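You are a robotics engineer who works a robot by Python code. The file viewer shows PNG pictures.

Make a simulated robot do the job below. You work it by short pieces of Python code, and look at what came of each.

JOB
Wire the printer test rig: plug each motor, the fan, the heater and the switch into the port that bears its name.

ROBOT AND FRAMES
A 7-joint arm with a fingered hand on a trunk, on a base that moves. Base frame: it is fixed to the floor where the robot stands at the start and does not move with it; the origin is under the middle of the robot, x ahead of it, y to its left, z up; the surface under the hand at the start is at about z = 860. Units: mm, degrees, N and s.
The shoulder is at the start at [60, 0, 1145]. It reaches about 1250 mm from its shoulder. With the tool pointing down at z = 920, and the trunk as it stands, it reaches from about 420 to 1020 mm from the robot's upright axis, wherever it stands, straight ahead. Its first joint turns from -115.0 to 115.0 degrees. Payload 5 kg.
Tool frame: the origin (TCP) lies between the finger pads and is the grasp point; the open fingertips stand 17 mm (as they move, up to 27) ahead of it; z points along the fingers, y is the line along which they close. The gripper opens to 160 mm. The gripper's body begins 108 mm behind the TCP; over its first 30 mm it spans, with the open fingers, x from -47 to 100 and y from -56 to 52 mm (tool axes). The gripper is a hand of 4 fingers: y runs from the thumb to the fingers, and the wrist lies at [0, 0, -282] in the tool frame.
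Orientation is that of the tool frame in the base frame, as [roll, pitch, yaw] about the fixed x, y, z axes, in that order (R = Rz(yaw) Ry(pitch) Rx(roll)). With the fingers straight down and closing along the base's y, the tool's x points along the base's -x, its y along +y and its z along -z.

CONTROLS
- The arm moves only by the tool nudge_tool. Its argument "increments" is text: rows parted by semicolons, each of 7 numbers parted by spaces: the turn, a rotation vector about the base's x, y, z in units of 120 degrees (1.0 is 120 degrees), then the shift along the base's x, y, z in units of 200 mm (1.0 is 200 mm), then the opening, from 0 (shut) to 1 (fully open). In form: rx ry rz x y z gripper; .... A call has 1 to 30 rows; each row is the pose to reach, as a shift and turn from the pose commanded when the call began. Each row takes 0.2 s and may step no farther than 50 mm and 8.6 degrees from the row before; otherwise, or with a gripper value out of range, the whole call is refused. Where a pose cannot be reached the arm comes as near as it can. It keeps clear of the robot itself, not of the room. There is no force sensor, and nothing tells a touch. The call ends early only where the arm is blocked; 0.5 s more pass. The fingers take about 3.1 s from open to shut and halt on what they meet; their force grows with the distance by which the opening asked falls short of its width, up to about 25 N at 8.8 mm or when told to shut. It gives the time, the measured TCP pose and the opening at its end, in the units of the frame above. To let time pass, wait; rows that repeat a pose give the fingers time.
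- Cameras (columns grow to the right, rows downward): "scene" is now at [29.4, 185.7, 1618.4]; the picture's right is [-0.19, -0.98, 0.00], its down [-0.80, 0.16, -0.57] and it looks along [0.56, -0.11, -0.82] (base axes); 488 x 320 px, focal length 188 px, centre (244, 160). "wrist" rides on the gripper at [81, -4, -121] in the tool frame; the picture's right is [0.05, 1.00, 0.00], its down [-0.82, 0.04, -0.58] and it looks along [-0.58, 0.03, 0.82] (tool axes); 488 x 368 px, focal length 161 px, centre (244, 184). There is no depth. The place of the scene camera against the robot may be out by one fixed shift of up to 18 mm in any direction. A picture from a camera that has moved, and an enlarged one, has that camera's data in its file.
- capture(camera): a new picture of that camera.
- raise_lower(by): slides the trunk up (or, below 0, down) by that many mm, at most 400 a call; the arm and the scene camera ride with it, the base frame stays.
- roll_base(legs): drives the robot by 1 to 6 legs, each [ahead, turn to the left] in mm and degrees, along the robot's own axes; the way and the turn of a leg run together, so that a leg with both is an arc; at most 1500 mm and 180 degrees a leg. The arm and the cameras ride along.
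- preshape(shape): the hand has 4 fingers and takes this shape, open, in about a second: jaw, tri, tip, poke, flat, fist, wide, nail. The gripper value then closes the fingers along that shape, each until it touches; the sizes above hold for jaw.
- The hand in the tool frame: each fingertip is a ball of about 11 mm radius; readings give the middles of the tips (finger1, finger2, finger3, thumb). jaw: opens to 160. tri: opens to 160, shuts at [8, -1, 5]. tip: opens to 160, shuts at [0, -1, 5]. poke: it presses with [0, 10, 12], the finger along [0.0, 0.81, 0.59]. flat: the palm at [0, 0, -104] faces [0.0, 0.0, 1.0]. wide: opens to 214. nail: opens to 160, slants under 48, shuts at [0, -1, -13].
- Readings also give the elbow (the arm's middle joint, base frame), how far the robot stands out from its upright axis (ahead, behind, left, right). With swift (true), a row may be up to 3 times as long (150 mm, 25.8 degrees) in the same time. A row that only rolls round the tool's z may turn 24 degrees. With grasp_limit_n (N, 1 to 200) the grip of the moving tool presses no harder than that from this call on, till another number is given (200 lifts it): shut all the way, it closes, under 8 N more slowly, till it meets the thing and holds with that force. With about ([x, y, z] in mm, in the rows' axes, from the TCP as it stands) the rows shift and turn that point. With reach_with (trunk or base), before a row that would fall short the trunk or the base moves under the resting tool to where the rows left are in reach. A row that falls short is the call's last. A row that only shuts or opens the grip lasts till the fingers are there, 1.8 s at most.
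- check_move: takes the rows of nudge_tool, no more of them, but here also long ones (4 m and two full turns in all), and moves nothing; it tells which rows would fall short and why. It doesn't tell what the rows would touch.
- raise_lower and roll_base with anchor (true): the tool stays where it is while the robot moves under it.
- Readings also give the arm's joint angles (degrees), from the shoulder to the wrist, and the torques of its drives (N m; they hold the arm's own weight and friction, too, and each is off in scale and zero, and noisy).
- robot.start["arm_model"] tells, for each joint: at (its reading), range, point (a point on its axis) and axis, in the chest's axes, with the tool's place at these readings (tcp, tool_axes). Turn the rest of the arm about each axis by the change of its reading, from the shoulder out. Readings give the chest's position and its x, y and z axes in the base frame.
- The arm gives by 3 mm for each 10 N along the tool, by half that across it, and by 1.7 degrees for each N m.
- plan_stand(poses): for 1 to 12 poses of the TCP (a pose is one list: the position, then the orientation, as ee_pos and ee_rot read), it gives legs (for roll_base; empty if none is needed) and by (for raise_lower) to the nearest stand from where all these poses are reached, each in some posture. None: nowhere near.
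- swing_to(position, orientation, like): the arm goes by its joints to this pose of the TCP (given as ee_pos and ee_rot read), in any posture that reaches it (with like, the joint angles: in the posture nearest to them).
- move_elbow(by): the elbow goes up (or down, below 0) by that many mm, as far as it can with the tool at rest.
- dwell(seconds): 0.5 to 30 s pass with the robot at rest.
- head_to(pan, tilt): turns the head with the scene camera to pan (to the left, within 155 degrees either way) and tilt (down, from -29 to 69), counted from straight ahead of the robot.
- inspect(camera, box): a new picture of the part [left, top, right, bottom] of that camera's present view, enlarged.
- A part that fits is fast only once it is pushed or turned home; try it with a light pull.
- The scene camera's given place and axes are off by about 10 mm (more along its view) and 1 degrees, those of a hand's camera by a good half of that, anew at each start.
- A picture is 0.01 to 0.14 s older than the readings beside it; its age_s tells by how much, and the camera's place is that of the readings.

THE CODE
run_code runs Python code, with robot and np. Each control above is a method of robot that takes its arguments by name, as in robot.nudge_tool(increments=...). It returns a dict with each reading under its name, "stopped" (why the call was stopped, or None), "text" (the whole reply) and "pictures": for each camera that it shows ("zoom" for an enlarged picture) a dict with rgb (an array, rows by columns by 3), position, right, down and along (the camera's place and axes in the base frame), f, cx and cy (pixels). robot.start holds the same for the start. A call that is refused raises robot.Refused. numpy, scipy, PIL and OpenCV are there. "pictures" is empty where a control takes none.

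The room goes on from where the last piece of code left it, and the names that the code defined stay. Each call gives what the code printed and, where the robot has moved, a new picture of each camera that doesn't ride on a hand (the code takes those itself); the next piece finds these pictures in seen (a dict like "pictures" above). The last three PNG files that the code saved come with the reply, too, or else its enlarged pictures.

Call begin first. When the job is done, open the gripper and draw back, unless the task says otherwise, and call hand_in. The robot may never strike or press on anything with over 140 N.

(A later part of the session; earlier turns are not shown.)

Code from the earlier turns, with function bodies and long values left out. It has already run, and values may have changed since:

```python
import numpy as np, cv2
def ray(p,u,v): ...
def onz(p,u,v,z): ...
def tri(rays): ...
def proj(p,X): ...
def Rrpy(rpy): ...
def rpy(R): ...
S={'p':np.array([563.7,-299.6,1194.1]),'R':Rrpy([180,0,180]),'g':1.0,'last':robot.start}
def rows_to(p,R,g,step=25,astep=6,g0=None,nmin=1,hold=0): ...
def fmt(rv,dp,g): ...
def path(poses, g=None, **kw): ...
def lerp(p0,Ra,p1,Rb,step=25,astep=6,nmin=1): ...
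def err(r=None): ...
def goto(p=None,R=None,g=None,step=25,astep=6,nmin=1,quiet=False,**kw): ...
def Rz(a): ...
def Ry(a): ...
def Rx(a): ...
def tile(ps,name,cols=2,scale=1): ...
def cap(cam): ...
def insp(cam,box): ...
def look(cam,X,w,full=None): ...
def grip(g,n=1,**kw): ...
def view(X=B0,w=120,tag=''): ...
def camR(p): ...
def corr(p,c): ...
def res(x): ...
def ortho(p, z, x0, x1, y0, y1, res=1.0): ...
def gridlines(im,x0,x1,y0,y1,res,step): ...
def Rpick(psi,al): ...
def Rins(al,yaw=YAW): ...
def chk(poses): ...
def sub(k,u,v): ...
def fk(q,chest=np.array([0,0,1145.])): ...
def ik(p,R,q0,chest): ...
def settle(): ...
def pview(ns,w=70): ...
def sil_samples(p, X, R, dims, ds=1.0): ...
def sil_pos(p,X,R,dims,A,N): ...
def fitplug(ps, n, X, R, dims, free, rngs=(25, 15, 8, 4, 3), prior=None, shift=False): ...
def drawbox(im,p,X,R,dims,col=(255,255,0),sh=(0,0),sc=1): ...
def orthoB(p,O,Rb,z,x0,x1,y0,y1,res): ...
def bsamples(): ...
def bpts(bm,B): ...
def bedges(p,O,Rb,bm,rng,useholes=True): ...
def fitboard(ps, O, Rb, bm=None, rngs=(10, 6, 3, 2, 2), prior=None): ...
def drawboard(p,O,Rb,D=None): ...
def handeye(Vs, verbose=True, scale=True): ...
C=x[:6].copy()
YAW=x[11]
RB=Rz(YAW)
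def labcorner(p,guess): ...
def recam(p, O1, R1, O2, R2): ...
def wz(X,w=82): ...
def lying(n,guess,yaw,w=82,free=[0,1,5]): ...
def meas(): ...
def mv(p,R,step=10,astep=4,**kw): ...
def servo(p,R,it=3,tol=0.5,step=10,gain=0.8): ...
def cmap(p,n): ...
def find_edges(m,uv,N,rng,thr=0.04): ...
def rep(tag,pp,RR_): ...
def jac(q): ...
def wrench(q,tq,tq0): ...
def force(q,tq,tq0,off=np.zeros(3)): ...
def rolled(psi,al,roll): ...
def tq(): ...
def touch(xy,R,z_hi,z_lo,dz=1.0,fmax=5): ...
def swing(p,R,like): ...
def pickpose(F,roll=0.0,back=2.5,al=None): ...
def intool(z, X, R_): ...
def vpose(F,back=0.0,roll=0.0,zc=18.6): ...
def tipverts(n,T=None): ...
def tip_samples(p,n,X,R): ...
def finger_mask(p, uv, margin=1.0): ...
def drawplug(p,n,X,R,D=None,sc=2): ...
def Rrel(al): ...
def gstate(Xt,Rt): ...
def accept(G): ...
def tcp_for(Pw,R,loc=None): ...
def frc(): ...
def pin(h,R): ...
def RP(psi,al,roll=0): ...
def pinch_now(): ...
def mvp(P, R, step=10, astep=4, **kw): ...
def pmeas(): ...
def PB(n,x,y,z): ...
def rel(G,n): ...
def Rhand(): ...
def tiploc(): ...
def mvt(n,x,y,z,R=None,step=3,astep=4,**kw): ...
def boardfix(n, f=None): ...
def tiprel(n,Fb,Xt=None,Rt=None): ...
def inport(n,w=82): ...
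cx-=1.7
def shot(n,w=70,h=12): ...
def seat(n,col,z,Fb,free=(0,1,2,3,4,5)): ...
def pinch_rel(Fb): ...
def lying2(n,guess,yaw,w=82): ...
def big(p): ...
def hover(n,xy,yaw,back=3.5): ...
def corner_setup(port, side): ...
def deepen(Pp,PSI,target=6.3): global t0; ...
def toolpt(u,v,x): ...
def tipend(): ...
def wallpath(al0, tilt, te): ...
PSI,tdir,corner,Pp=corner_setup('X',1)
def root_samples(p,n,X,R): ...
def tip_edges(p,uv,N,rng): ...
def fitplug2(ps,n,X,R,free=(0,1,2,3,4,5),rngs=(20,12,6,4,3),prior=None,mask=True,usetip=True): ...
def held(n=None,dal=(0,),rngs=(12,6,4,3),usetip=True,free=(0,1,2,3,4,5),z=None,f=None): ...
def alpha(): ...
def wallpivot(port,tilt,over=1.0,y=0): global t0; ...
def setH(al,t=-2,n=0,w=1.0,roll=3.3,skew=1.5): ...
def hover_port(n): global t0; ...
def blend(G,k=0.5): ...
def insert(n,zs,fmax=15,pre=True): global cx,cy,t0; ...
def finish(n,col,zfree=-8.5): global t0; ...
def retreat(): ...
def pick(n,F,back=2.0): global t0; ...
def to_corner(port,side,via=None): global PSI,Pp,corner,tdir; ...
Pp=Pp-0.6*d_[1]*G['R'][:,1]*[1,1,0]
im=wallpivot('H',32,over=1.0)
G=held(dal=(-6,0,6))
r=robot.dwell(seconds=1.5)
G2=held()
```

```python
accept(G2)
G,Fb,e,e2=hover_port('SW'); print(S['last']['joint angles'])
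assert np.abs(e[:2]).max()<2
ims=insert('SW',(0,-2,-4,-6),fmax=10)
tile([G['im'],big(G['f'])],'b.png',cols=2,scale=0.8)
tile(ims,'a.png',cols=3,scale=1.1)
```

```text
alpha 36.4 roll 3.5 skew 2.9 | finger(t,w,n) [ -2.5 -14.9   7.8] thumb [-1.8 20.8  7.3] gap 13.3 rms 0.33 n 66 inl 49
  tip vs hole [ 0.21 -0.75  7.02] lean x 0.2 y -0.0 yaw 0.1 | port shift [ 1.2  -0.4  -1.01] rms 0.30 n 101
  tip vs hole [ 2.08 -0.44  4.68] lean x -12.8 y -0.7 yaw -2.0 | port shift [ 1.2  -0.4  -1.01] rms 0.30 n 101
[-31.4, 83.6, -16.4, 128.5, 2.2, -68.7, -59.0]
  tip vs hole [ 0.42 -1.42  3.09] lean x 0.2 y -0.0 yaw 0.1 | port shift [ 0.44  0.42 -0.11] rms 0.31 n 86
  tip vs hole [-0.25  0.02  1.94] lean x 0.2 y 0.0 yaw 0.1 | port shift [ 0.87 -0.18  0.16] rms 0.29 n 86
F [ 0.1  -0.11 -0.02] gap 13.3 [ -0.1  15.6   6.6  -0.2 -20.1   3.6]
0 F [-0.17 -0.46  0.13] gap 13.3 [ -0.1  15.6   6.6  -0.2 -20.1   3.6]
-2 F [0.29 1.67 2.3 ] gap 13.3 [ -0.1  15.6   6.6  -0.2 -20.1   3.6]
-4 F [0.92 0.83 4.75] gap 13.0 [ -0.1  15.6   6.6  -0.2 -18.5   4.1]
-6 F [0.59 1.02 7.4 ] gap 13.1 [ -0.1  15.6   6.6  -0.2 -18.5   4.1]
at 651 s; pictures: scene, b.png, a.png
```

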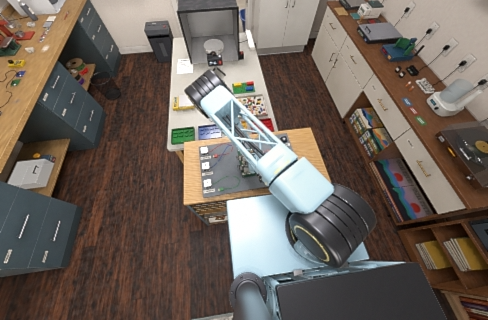

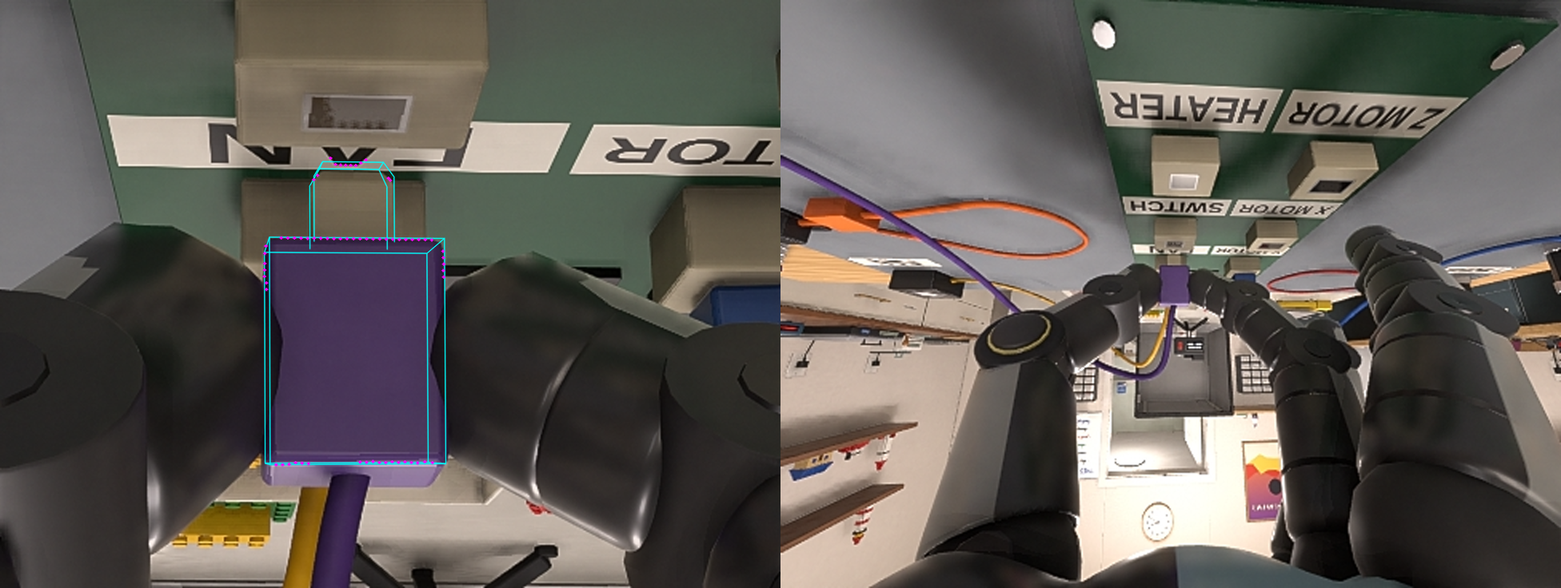

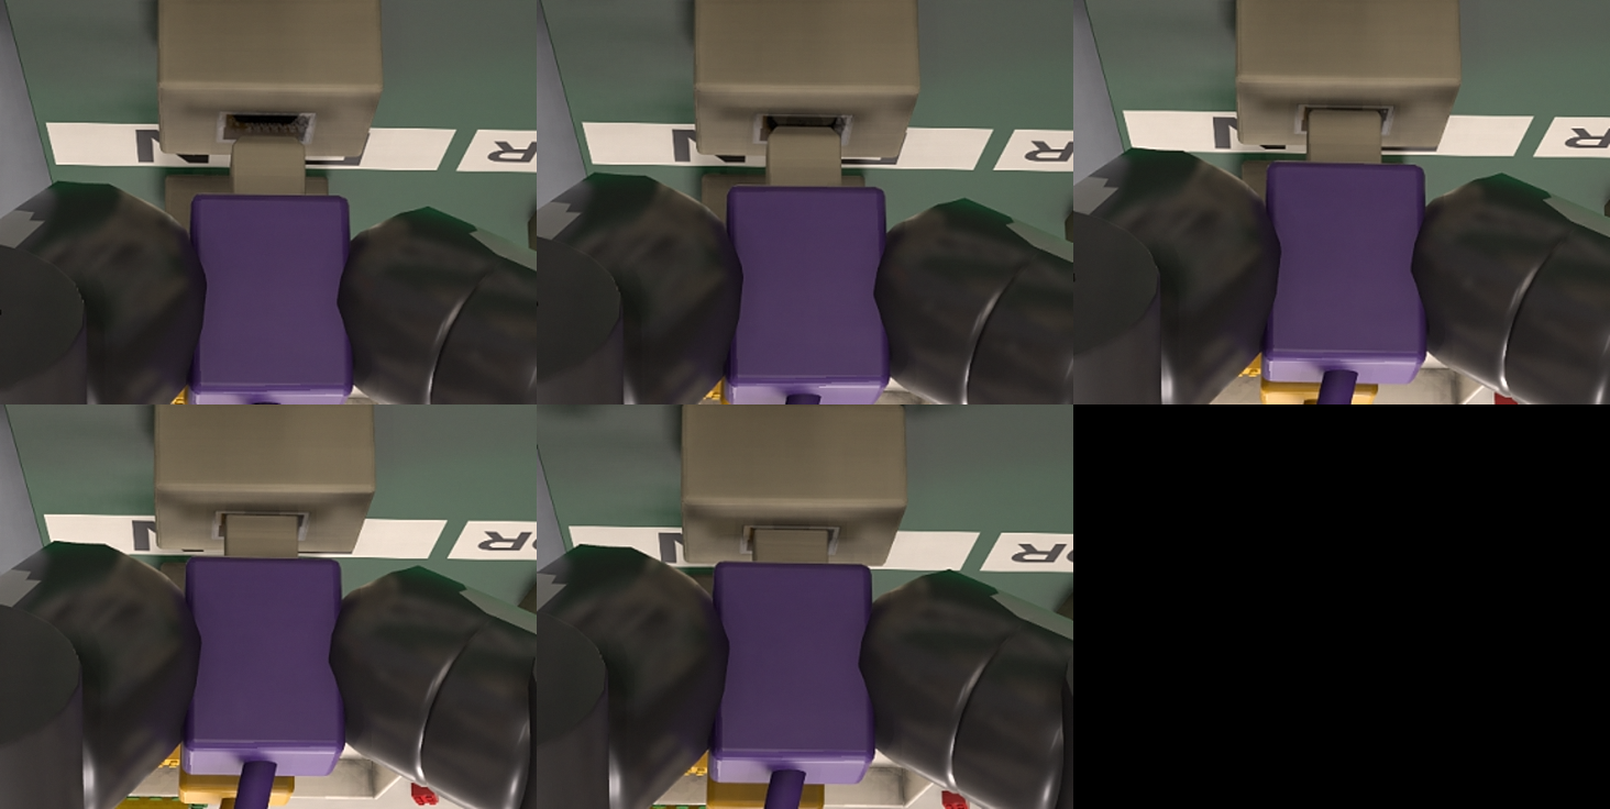

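```python
cx+=1.0
ims=insert('SW',(-7.5,-9,-10.5,-12,-13.5,-15),fmax=16,pre=False)
tile(ims,'a.png',cols=3,scale=1.1)
```

```text
-7.5 F [-0.56  1.18  9.78] gap 13.4 [ -0.1  15.6   6.6   0.6 -19.7   3.3]
-9 F [-0.75 -0.01 11.12] gap 13.5 [ -0.1  15.6   6.6   0.6 -19.7   3.3]
-10.5 F [-0.39  0.73  8.63] gap 13.5 [ -0.1  15.6   6.6   0.6 -19.7   3.3]
-12 F [-0.28  0.77  8.7 ] gap 13.5 [ -0.1  15.6   6.6   0.6 -19.7   3.3]
-13.5 F [ 0.37  0.68 12.25] gap 13.5 [ -0.1  15.6   6.6   0.6 -19.7   3.3]
-15 F [-1.12 -0.85 15.14] gap 13.6 [ -0.1  15.6   6.6   0.6 -19.7   3.3]
at 657 s; pictures: scene, a.png
```

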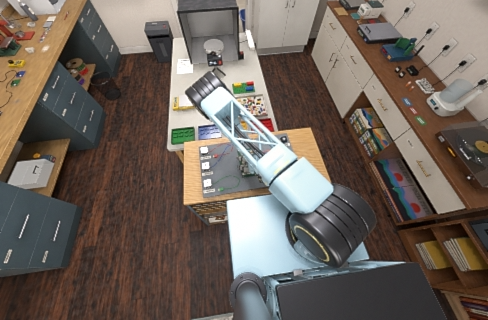

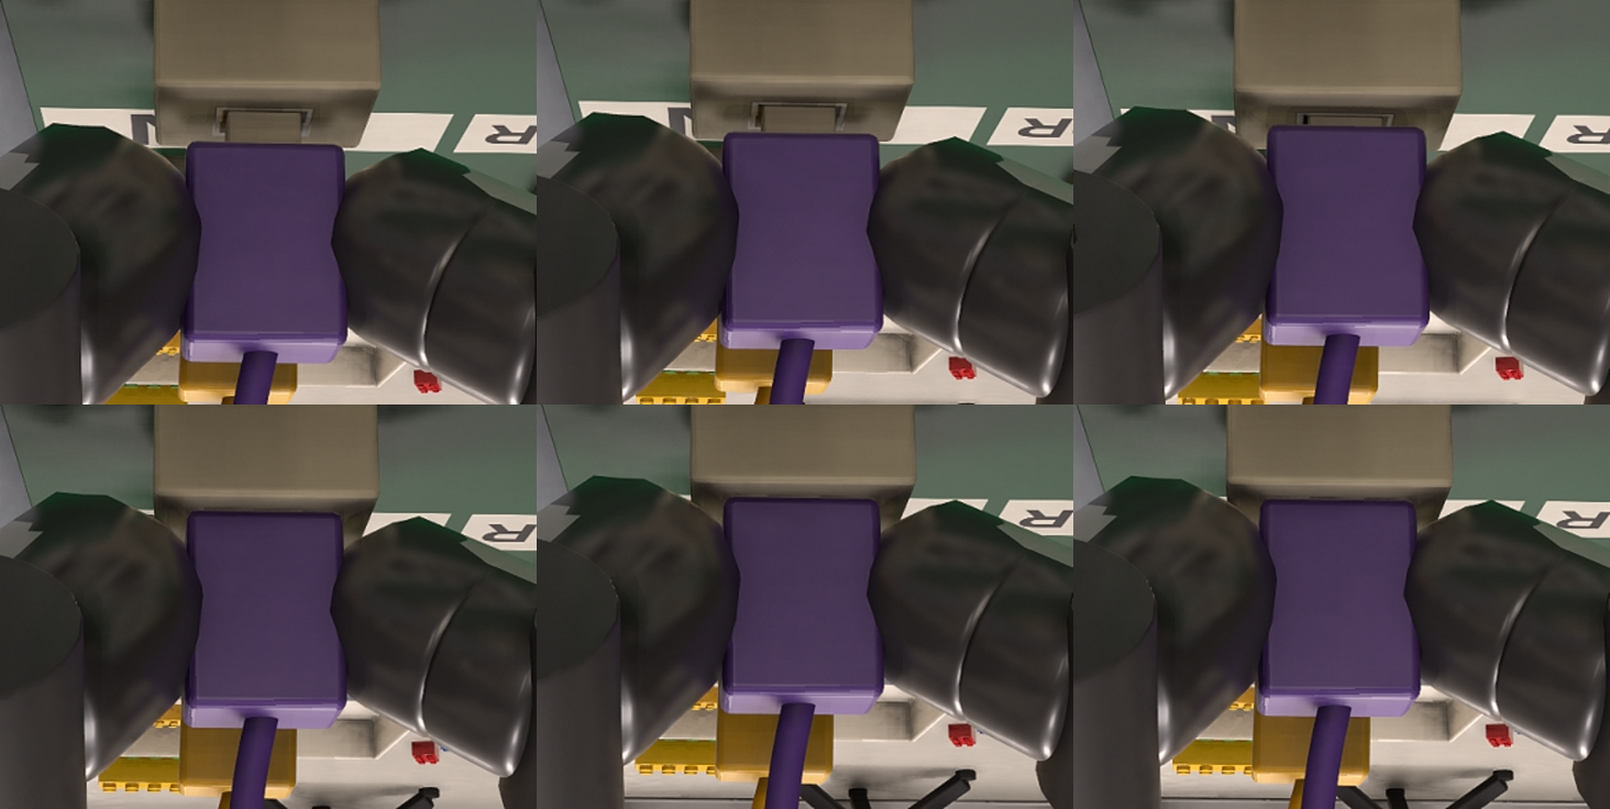

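```python
ims=finish('SW','purple',zfree=-9)
tile(ims,'a.png',cols=2,scale=0.8)
```

```text
gap 32.8 [[29.8, 124.5, -13.8], [-0.2, 25.4, 6.2], [-30.0, 124.7, -15.3], [0.0, -29.4, 3.7]]
F [-0.27 -0.    0.58] gap 32.8 [ -0.2  25.4   6.2   0.  -29.4   3.7]
SW front face vs port top [ 0.13 -0.04 -0.34] lean x -1.7 y -0.3 yaw -1.0 rms 0.24 n 118
pinch [ 0.35  0.33 16.18]
gap 15.7 [[30.0, 105.4, 0.2], [-0.4, 14.4, 5.5], [-30.2, 105.2, -0.4], [0.1, -18.7, 2.0]]
2 [ 2.63 -3.19  6.5 ] 15.7
4 [ 2.75 -3.38 12.38] 15.8
6 [ 2.75 -3.33 15.5 ] 16.0
7.5 [ 2.71 -5.03 18.36] 16.1
9 [ 4.48 -5.88 22.09] 16.2
10.5 [ 3.21 -3.91 24.64] 16.5
F [ 3.08 -3.74 24.9 ] gap 16.5 [ -0.4  14.4   5.5   0.1 -18.7   2. ]
pull -1 [ 1.37 -2.81 -4.96]
F [ 1.4  -2.9  -4.81] gap 15.5 [ -0.4  14.4   5.5   0.1 -18.7   2. ]
gap 35.4 [[29.6, 123.5, -12.9], [-0.4, 28.0, 6.1], [-30.3, 123.7, -15.4], [-0.6, -29.2, 3.5]]
F [ 0.08  0.07 -0.01] gap 35.4 [ -0.4  28.    6.1  -0.6 -29.2   3.5]
SW front face vs port top [ 0.04  0.27 -0.16] lean x -0.1 y -1.0 yaw 2.0 rms 0.37 n 129
at 678 s; pictures: scene, a.png
```

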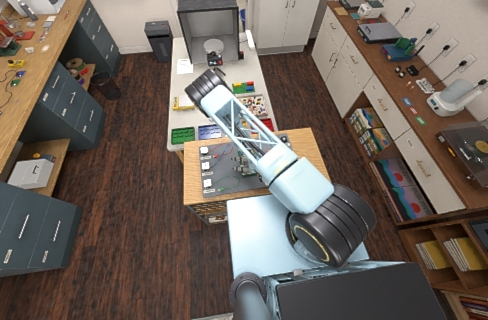

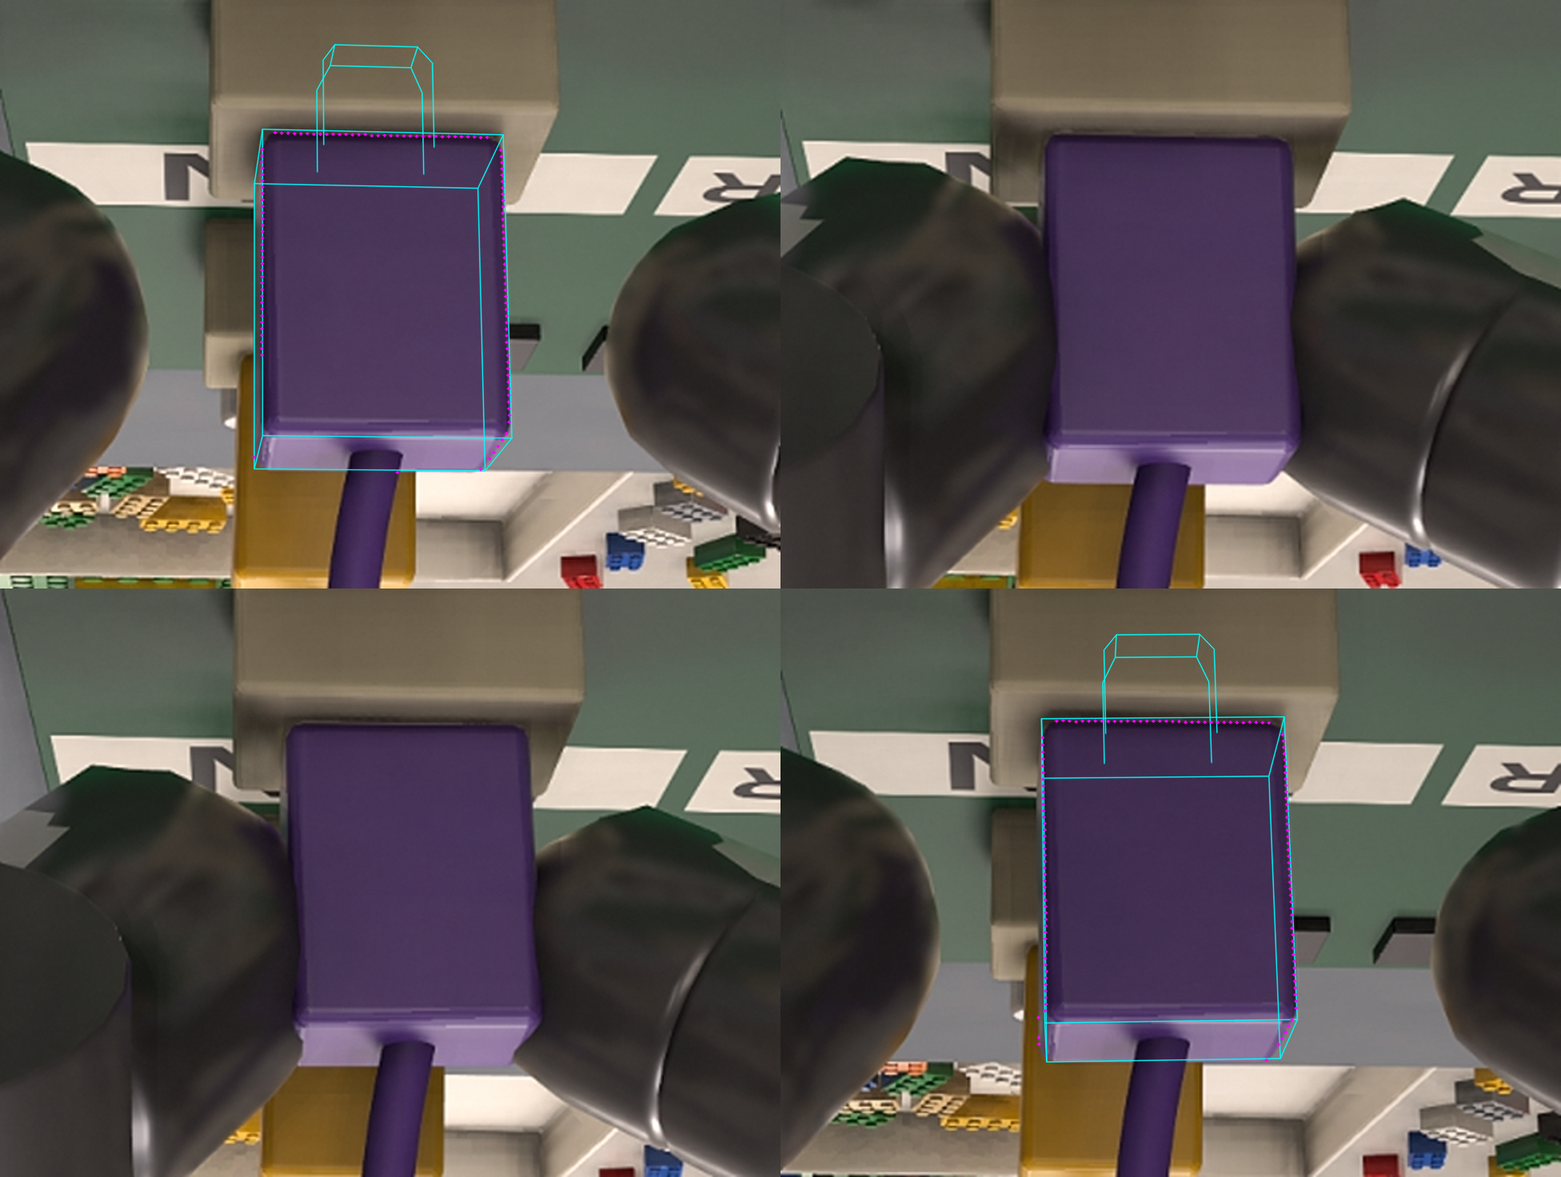

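```python
fs=retreat()
mvp(pinch_now()+RB@[-10,10,65],RP(YAW,-5),step=10,astep=5); settle(); fs.append(cap('wrist'))
mv([540,210,1040],Rpick(YAW-45,0),step=20,astep=6); settle(); fA=corr(cap('wrist'),C)
mv([628,292,1020],Rpick(YAW-90,0),step=20,astep=6); settle(); fB=corr(cap('wrist'),C); print(S['last']['joint angles'])
tile([big(fs[1]),big(fs[2]),big(fA),big(fB)],'a.png',cols=2,scale=0.8)
```

```text
[-31.2, 59.8, -5.2, 101.8, 14.0, 19.2, 12.8]
at 690 s; pictures: scene, a.png
```

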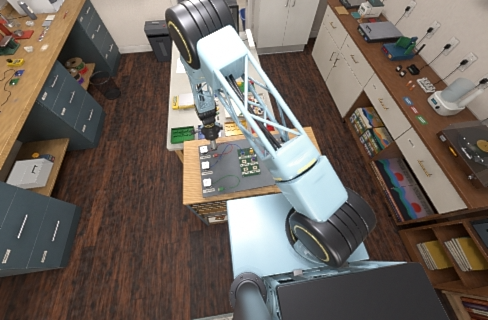

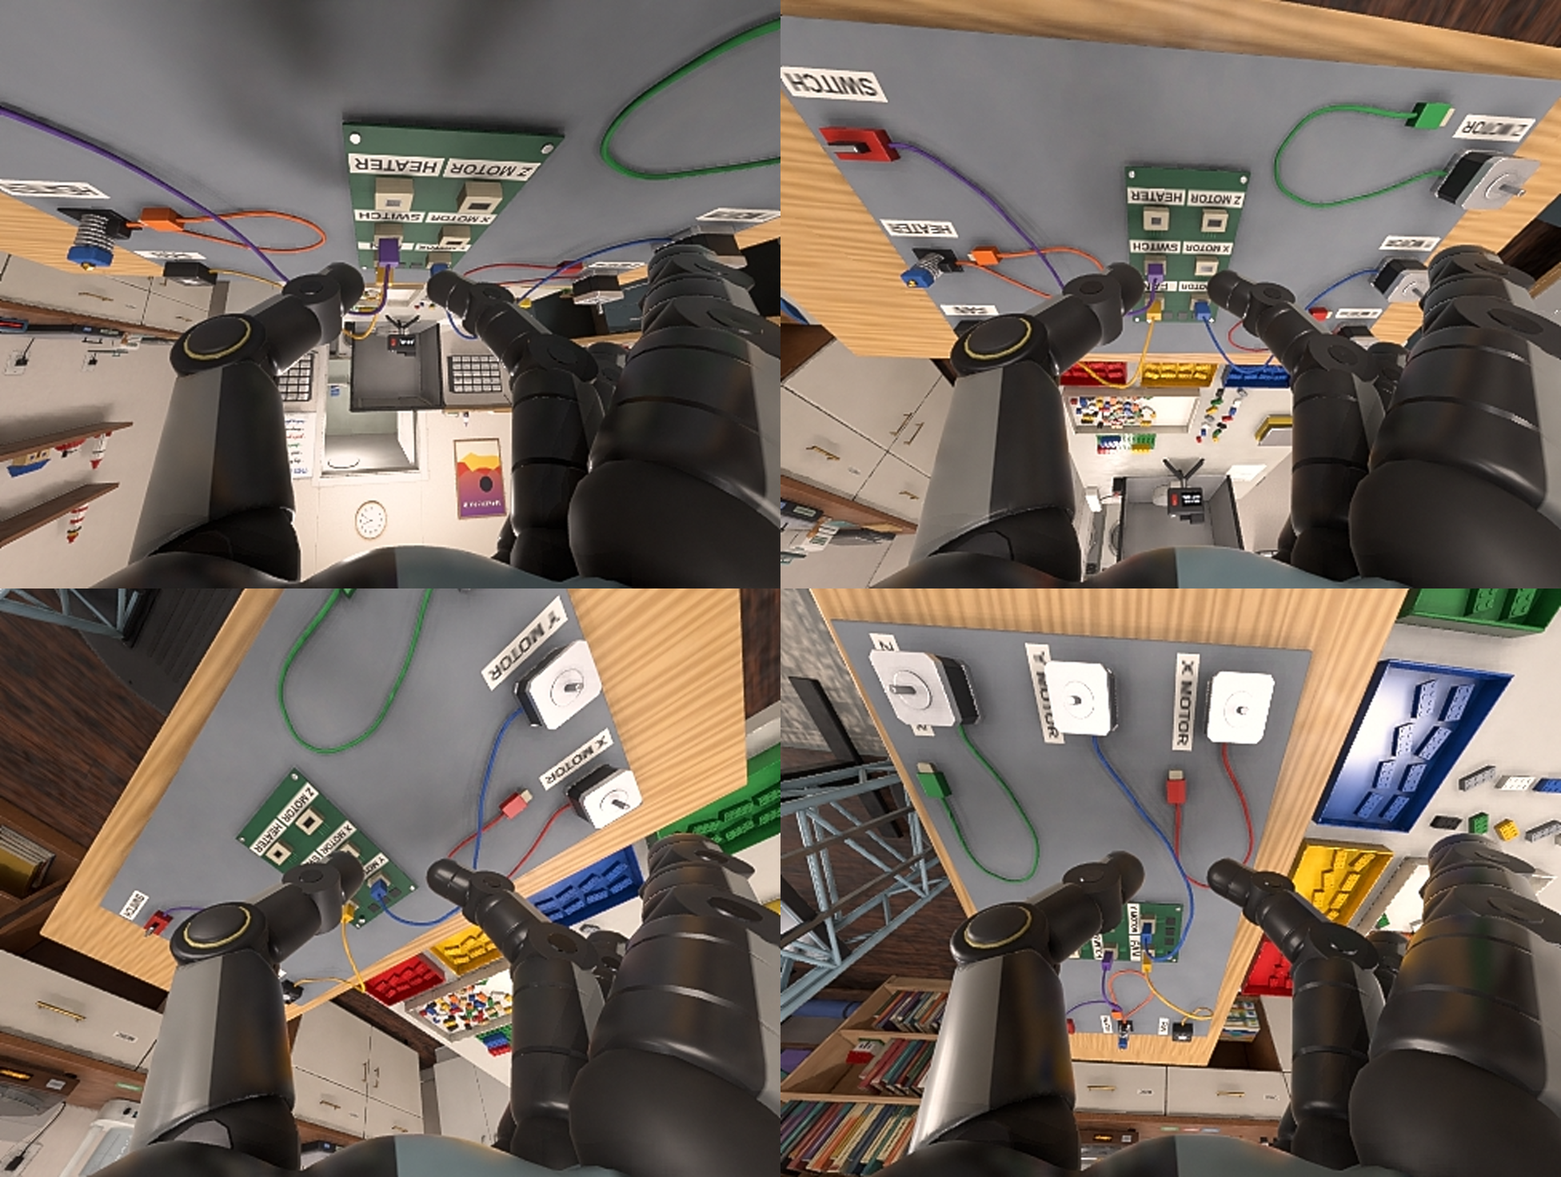

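```python
def curve3d(pa,A,pb,B):
    A=np.array(A,float); A=np.concatenate([np.linspace(a,b,20) for a,b in zip(A[:-1],A[1:])]); out=[]
    for b in B:
        c=[tri([ray(pa,*a),ray(pb,*b)]) for a in A]; k=int(np.argmin([e[1][0]+(1e3 if not 870<e[0][2]<1020 else 0) for e in c])); out.append([*c[k][0],c[k][1][0]])
    return np.array(out)
A=(np.array([(517,713),(497,740),(485,785),(480,825),(476,865),(465,900),(450,916),(420,924),(395,918),(382,900)])-[0,588])/1.6
B=(np.array([(1096,740),(1110,770),(1130,798),(1155,826),(1175,855),(1188,885),(1192,920),(1183,950),(1165,960)])-[780,588])/1.6
print(curve3d(fA,A,fB,B))
print('red',onz(fB,(1176-780)/1.6,(791-588)/1.6,884))
```

```text
[[555.26 337.95 879.21   0.29]
 [566.2  314.1  877.78   0.48]
 [586.57 291.38 885.     0.32]
 [612.78 268.74 893.68   0.36]
 [635.12 247.23 910.55   0.5 ]
 [650.12 225.87 929.9    0.44]
 [656.33 200.32 951.46   0.06]
 [653.1  154.09 949.08   0.5 ]
 [633.1  165.96 973.07   0.72]]
red [630.05 302.37 884.  ]
at 690 s; pictures: none, as the robot has not moved
```

```python
grip(0.18,2)
F=hover('red',(630,302),YAW+90,back=2.5)
ims=[F['im'],big(F['f'])]
tile(ims,'a.png',cols=2,scale=0.8)
```

```text
gap 28.2 [[29.8, 119.9, -10.8], [0.8, 25.6, 5.9], [-30.5, 121.8, -11.2], [0.4, -26.7, 4.0]]
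red [630.08 303.53 880.58] yaw 97.4 rms 0.33 n 135 in tool [ 1.94  2.11 48.78]
at 694 s; pictures: scene, a.png
```

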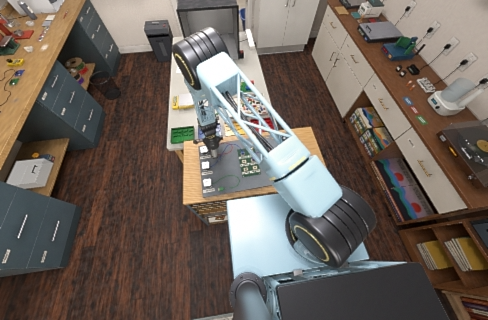

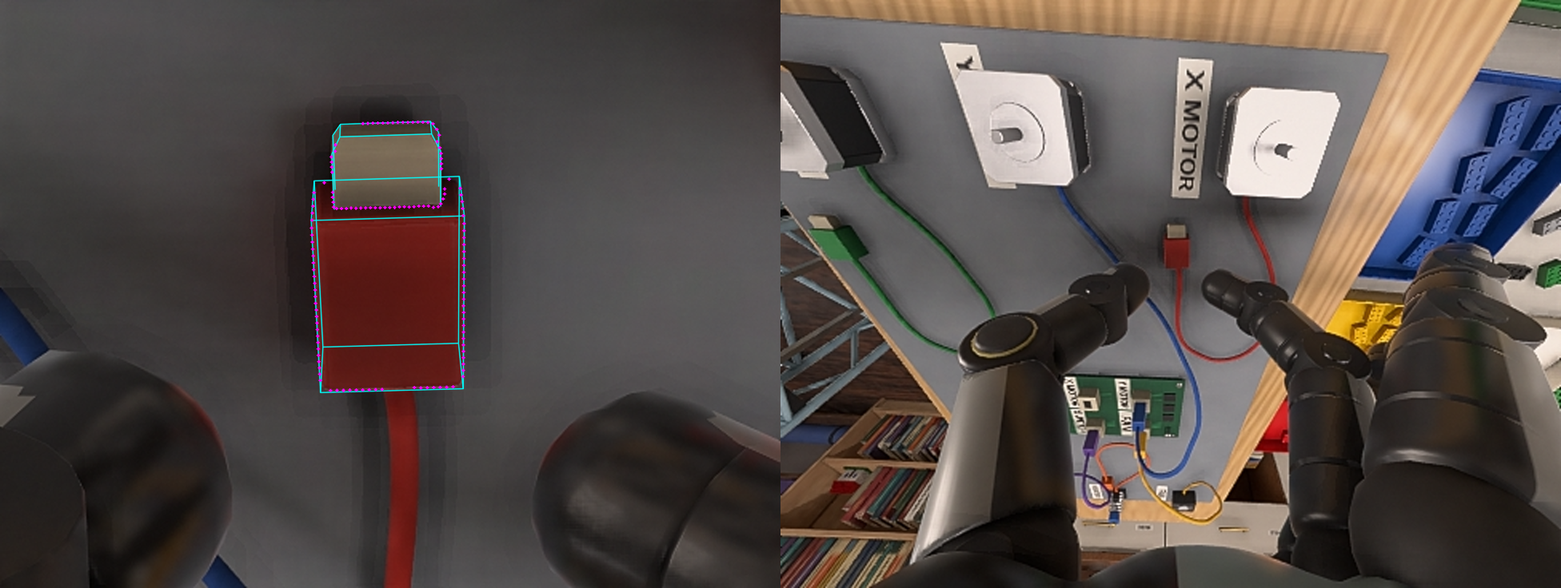

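```python
G0,G=pick('red',F,back=2.5); ims=[G0['im'],G['im']]
assert G['inl']>50
accept(G)
mvp([625,300,945],RP(YAW-88,0),step=8); settle(); f1=cap('wrist')
mvp([545,265,945],RP(YAW-88,0),step=10); settle(); G=held()
tile(ims+[big(f1),big(G['f'])],'a.png',cols=2,scale=0.8)
```

```text
red [630.47 302.94 880.58] yaw 97.7 rms 0.21 n 110 in tool [ 0.36  1.34 21.09]
4dof [630.36 303.51 881.28] [ 0.93  1.3  20.38] 0.47039260702113334
gap 22.7 [[30.2, 116.3, -7.7], [-0.6, 22.1, 6.1], [-29.6, 123.5, -15.1], [0.0, -24.1, 3.8]]
touch -1.2 [-1.88 -0.31  0.  ] [-0.48 -0.92  5.65]
alpha 0.8 roll -0.2 skew -0.0 | finger(t,w,n) [ -3.  -21.2   7.2] thumb [-3.1 25.   9.4] gap 24.4 rms 0.43 n 159 inl 135
gap 16.8 [[29.4, 124.0, -15.3], [0.3, 17.4, 5.8], [-30.0, 124.7, -15.3], [-0.3, -22.5, 4.5]]
[[30.0, 101.2, 2.0], [0.4, 15.8, 6.4], [-30.2, 100.6, 2.3], [0.1, -19.8, 4.5]]
alpha 0.2 roll -2.9 skew 1.1 | finger(t,w,n) [ -3.1 -15.9   6.1] thumb [-2.4 19.5 10. ] gap 14.0 rms 0.28 n 128 inl 120
alpha -2.6 roll -3.7 skew 1.6 | finger(t,w,n) [ -3.2 -15.8   6.2] thumb [-2.1 19.6 10.5] gap 14.1 rms 0.37 n 130 inl 121
at 709 s; pictures: scene, a.png
```

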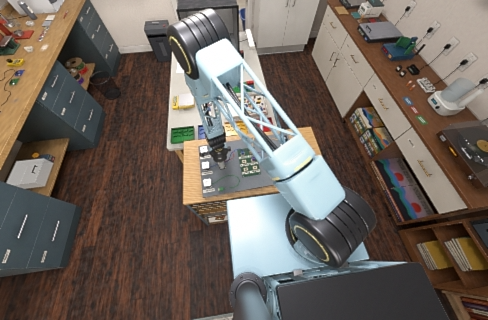

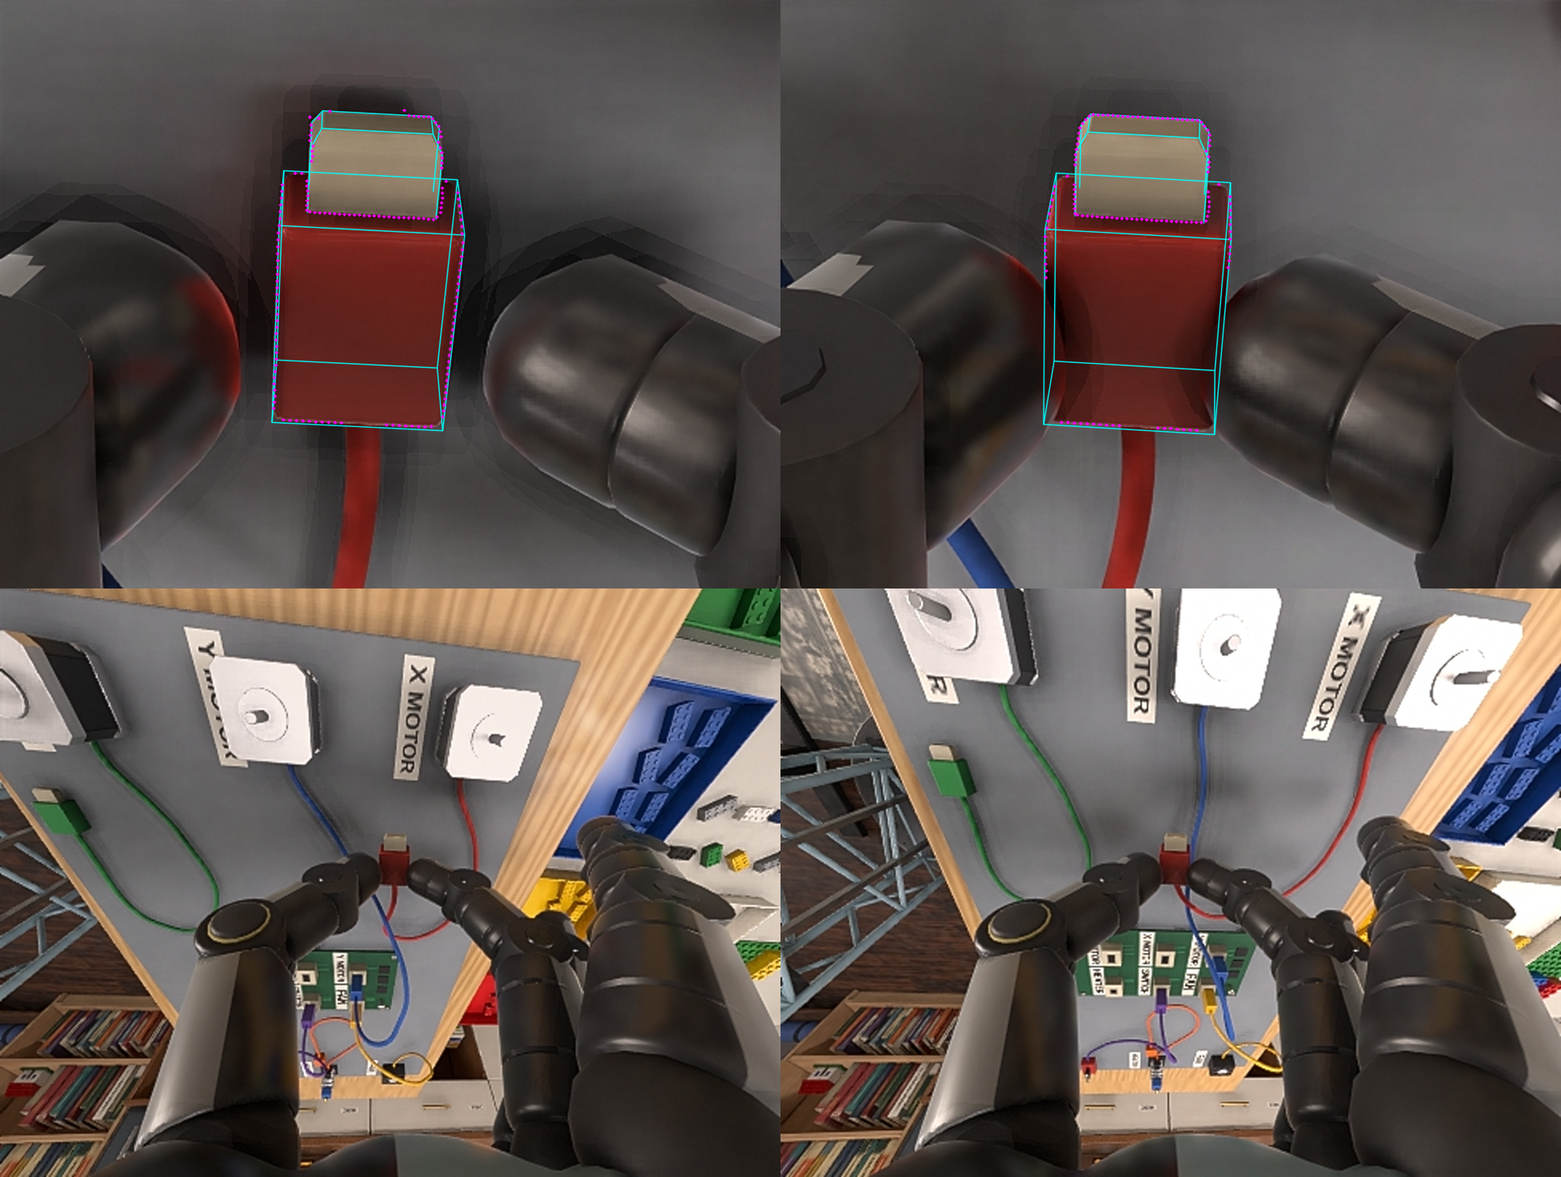

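```python
z=insp('wrist',[205,150,345,255]); s_=look('scene',[590,240,910],82)
tile([big({'rgb':(255*(z['rgb']/255.)**0.8).astype(np.uint8)}),big(s_)],'a.png',cols=2,scale=0.8)
```

```text
at 709 s; pictures: a.png
```

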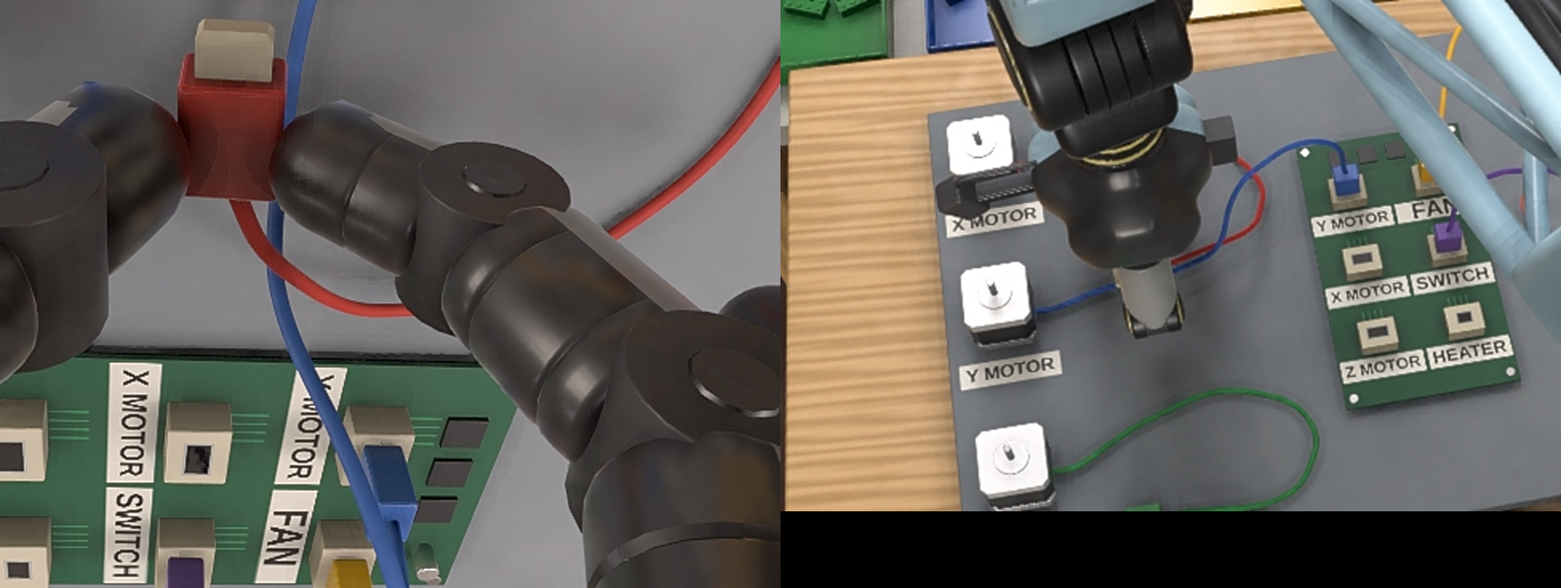

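```python
import inspect as _i
print(pinch_now())
s=robot.capture(camera='scene'); w=robot.capture(camera='wrist')
from PIL import Image
a=robot.inspect(camera='scene',box=[130,60,330,220])
Image.fromarray(a['pictures']['zoom']['rgb']).save('a.png')
Image.fromarray(w['pictures']['wrist']['rgb']).resize((976,736),Image.LANCZOS).save('b.png')
```

```text
[545. 265. 945.]
at 709 s; pictures: a.png, b.png
```

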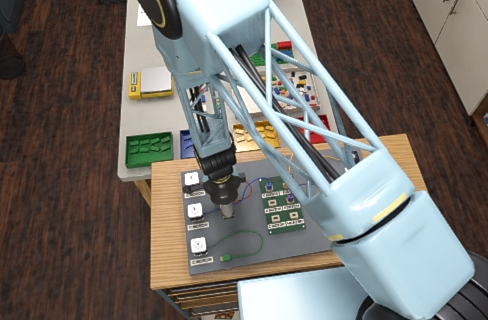

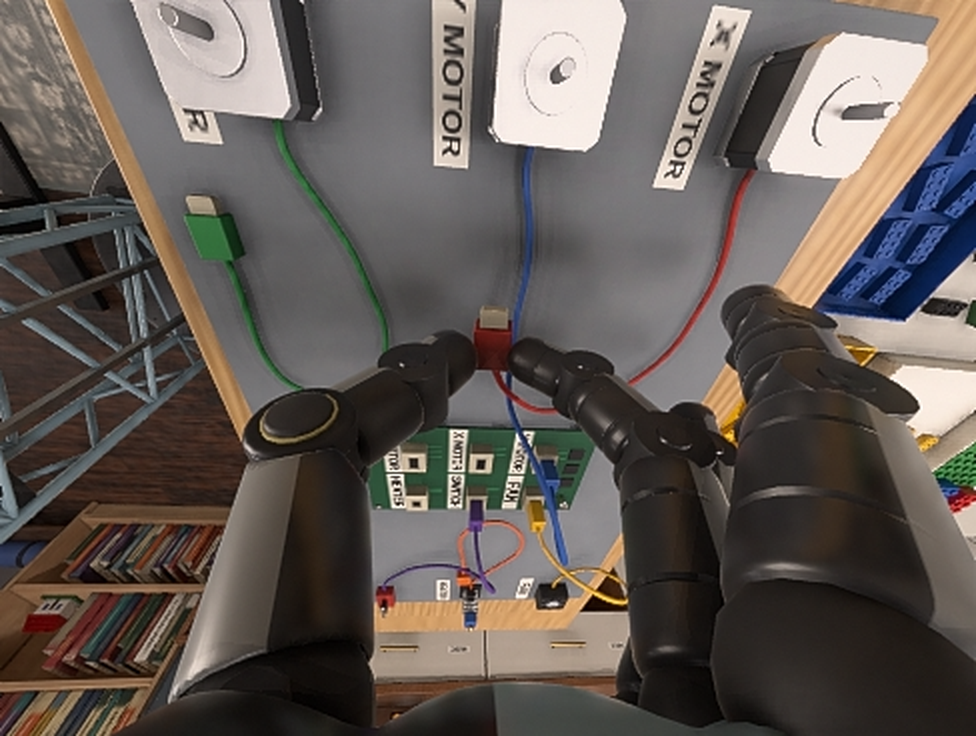

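```python
z1=insp('wrist',[214,140,344,300]); z2=insp('scene',[180,160,320,270])
Image.fromarray(z1['rgb']).save('a.png'); Image.fromarray(z2['rgb']).save('b.png'); print(z1['rgb'].shape,z2['rgb'].shape)
print(S['last']['fingertips'])
```

```text
(368, 488, 3) (320, 488, 3)
[[30.0, 101.2, 2.0], [0.4, 15.8, 6.4], [-30.2, 100.6, 2.3], [0.1, -19.8, 4.5]]
at 709 s; pictures: a.png, b.png
```

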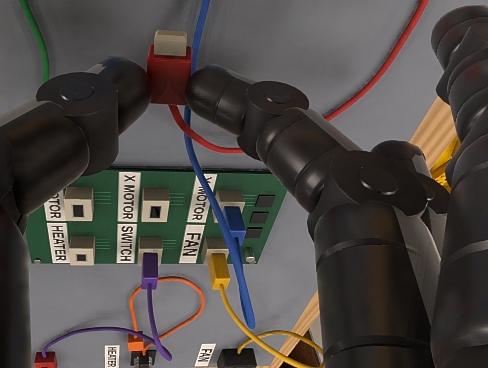

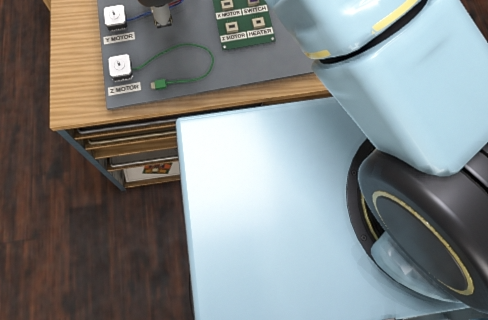

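```python
z1=insp('wrist',[235,175,300,225]); z2=insp('scene',[190,135,260,185])
tile([z1['rgb']],'a.png',1,2); tile([z2['rgb']],'b.png',1,2)
```

```text
at 709 s; pictures: a.png, b.png
```

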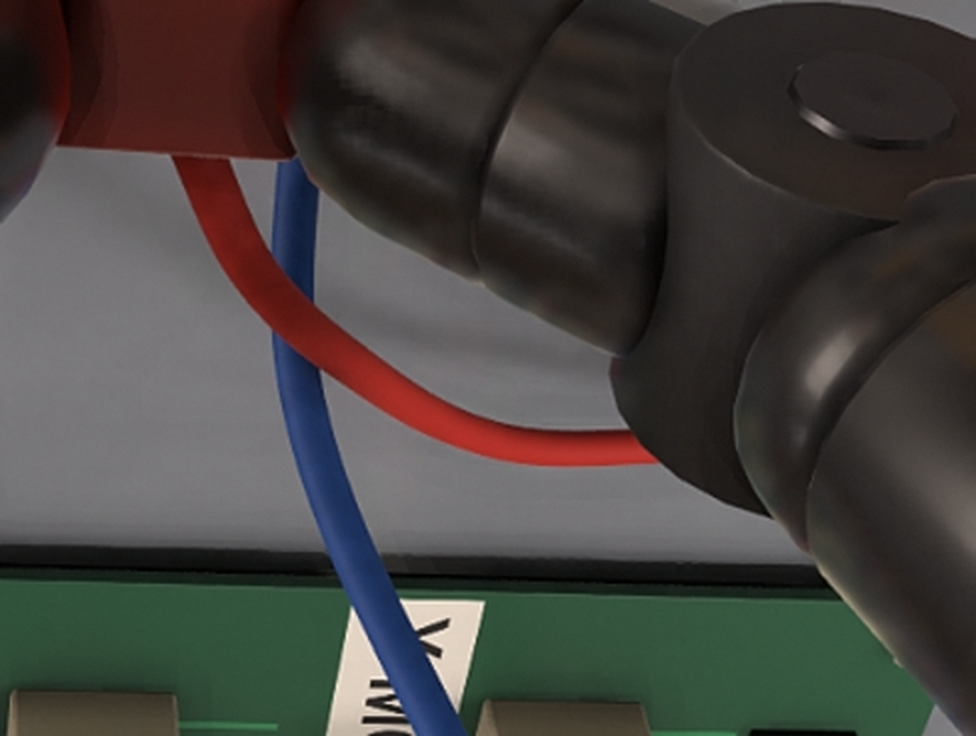

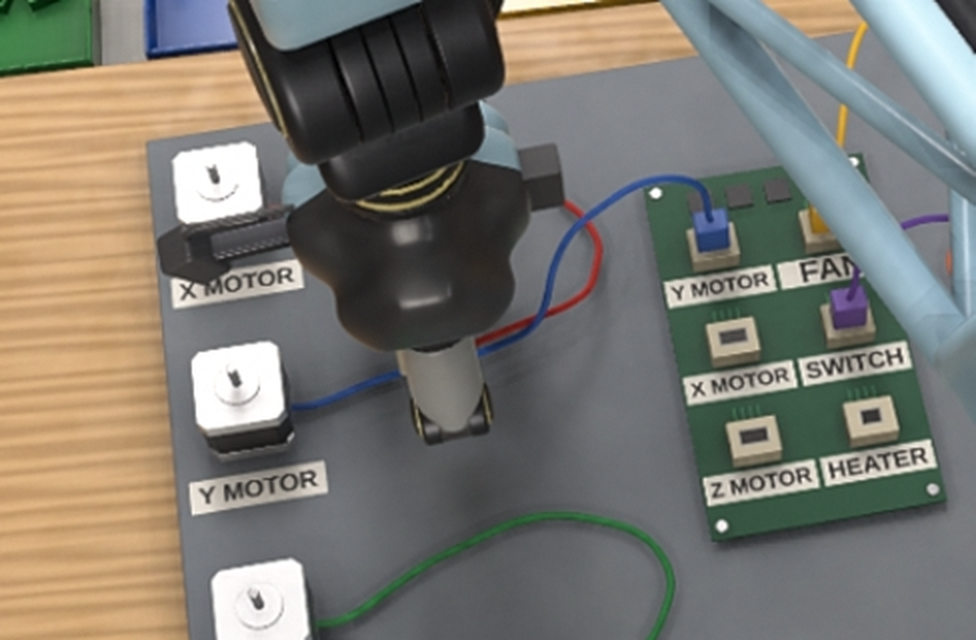

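```python
ims=[]
for P_,psi in [((515,240,950),YAW-75),((490,215,950),YAW-45),((490,205,950),YAW),((495,190,950),YAW+45)]:
    mvp(P_,RP(psi,0),step=8,astep=4); settle(); ims.append(cap('wrist')['rgb'])
tile(ims,'a.png',2,1.3)
z2=insp('scene',[190,135,260,185]); tile([z2['rgb']],'b.png',1,2)
G=held(); tile([G['im']],'c.png',1,1)
```

```text
numpy/_core/fromnumeric.py:3860: RuntimeWarning: Mean of empty slice.
  return _methods._mean(a, axis=axis, dtype=dtype,
numpy/_core/_methods.py:144: RuntimeWarning: invalid value encountered in scalar divide
  ret = ret.dtype.type(ret / rcount)
alpha 0.2 roll -2.9 skew 1.1 | finger(t,w,n) [-3.  -7.3  6.6] thumb [-2.6 10.7  9.5] gap 0.1 rms nan n 0 inl 0
at 722 s; pictures: scene, a.png, b.png, c.png
```

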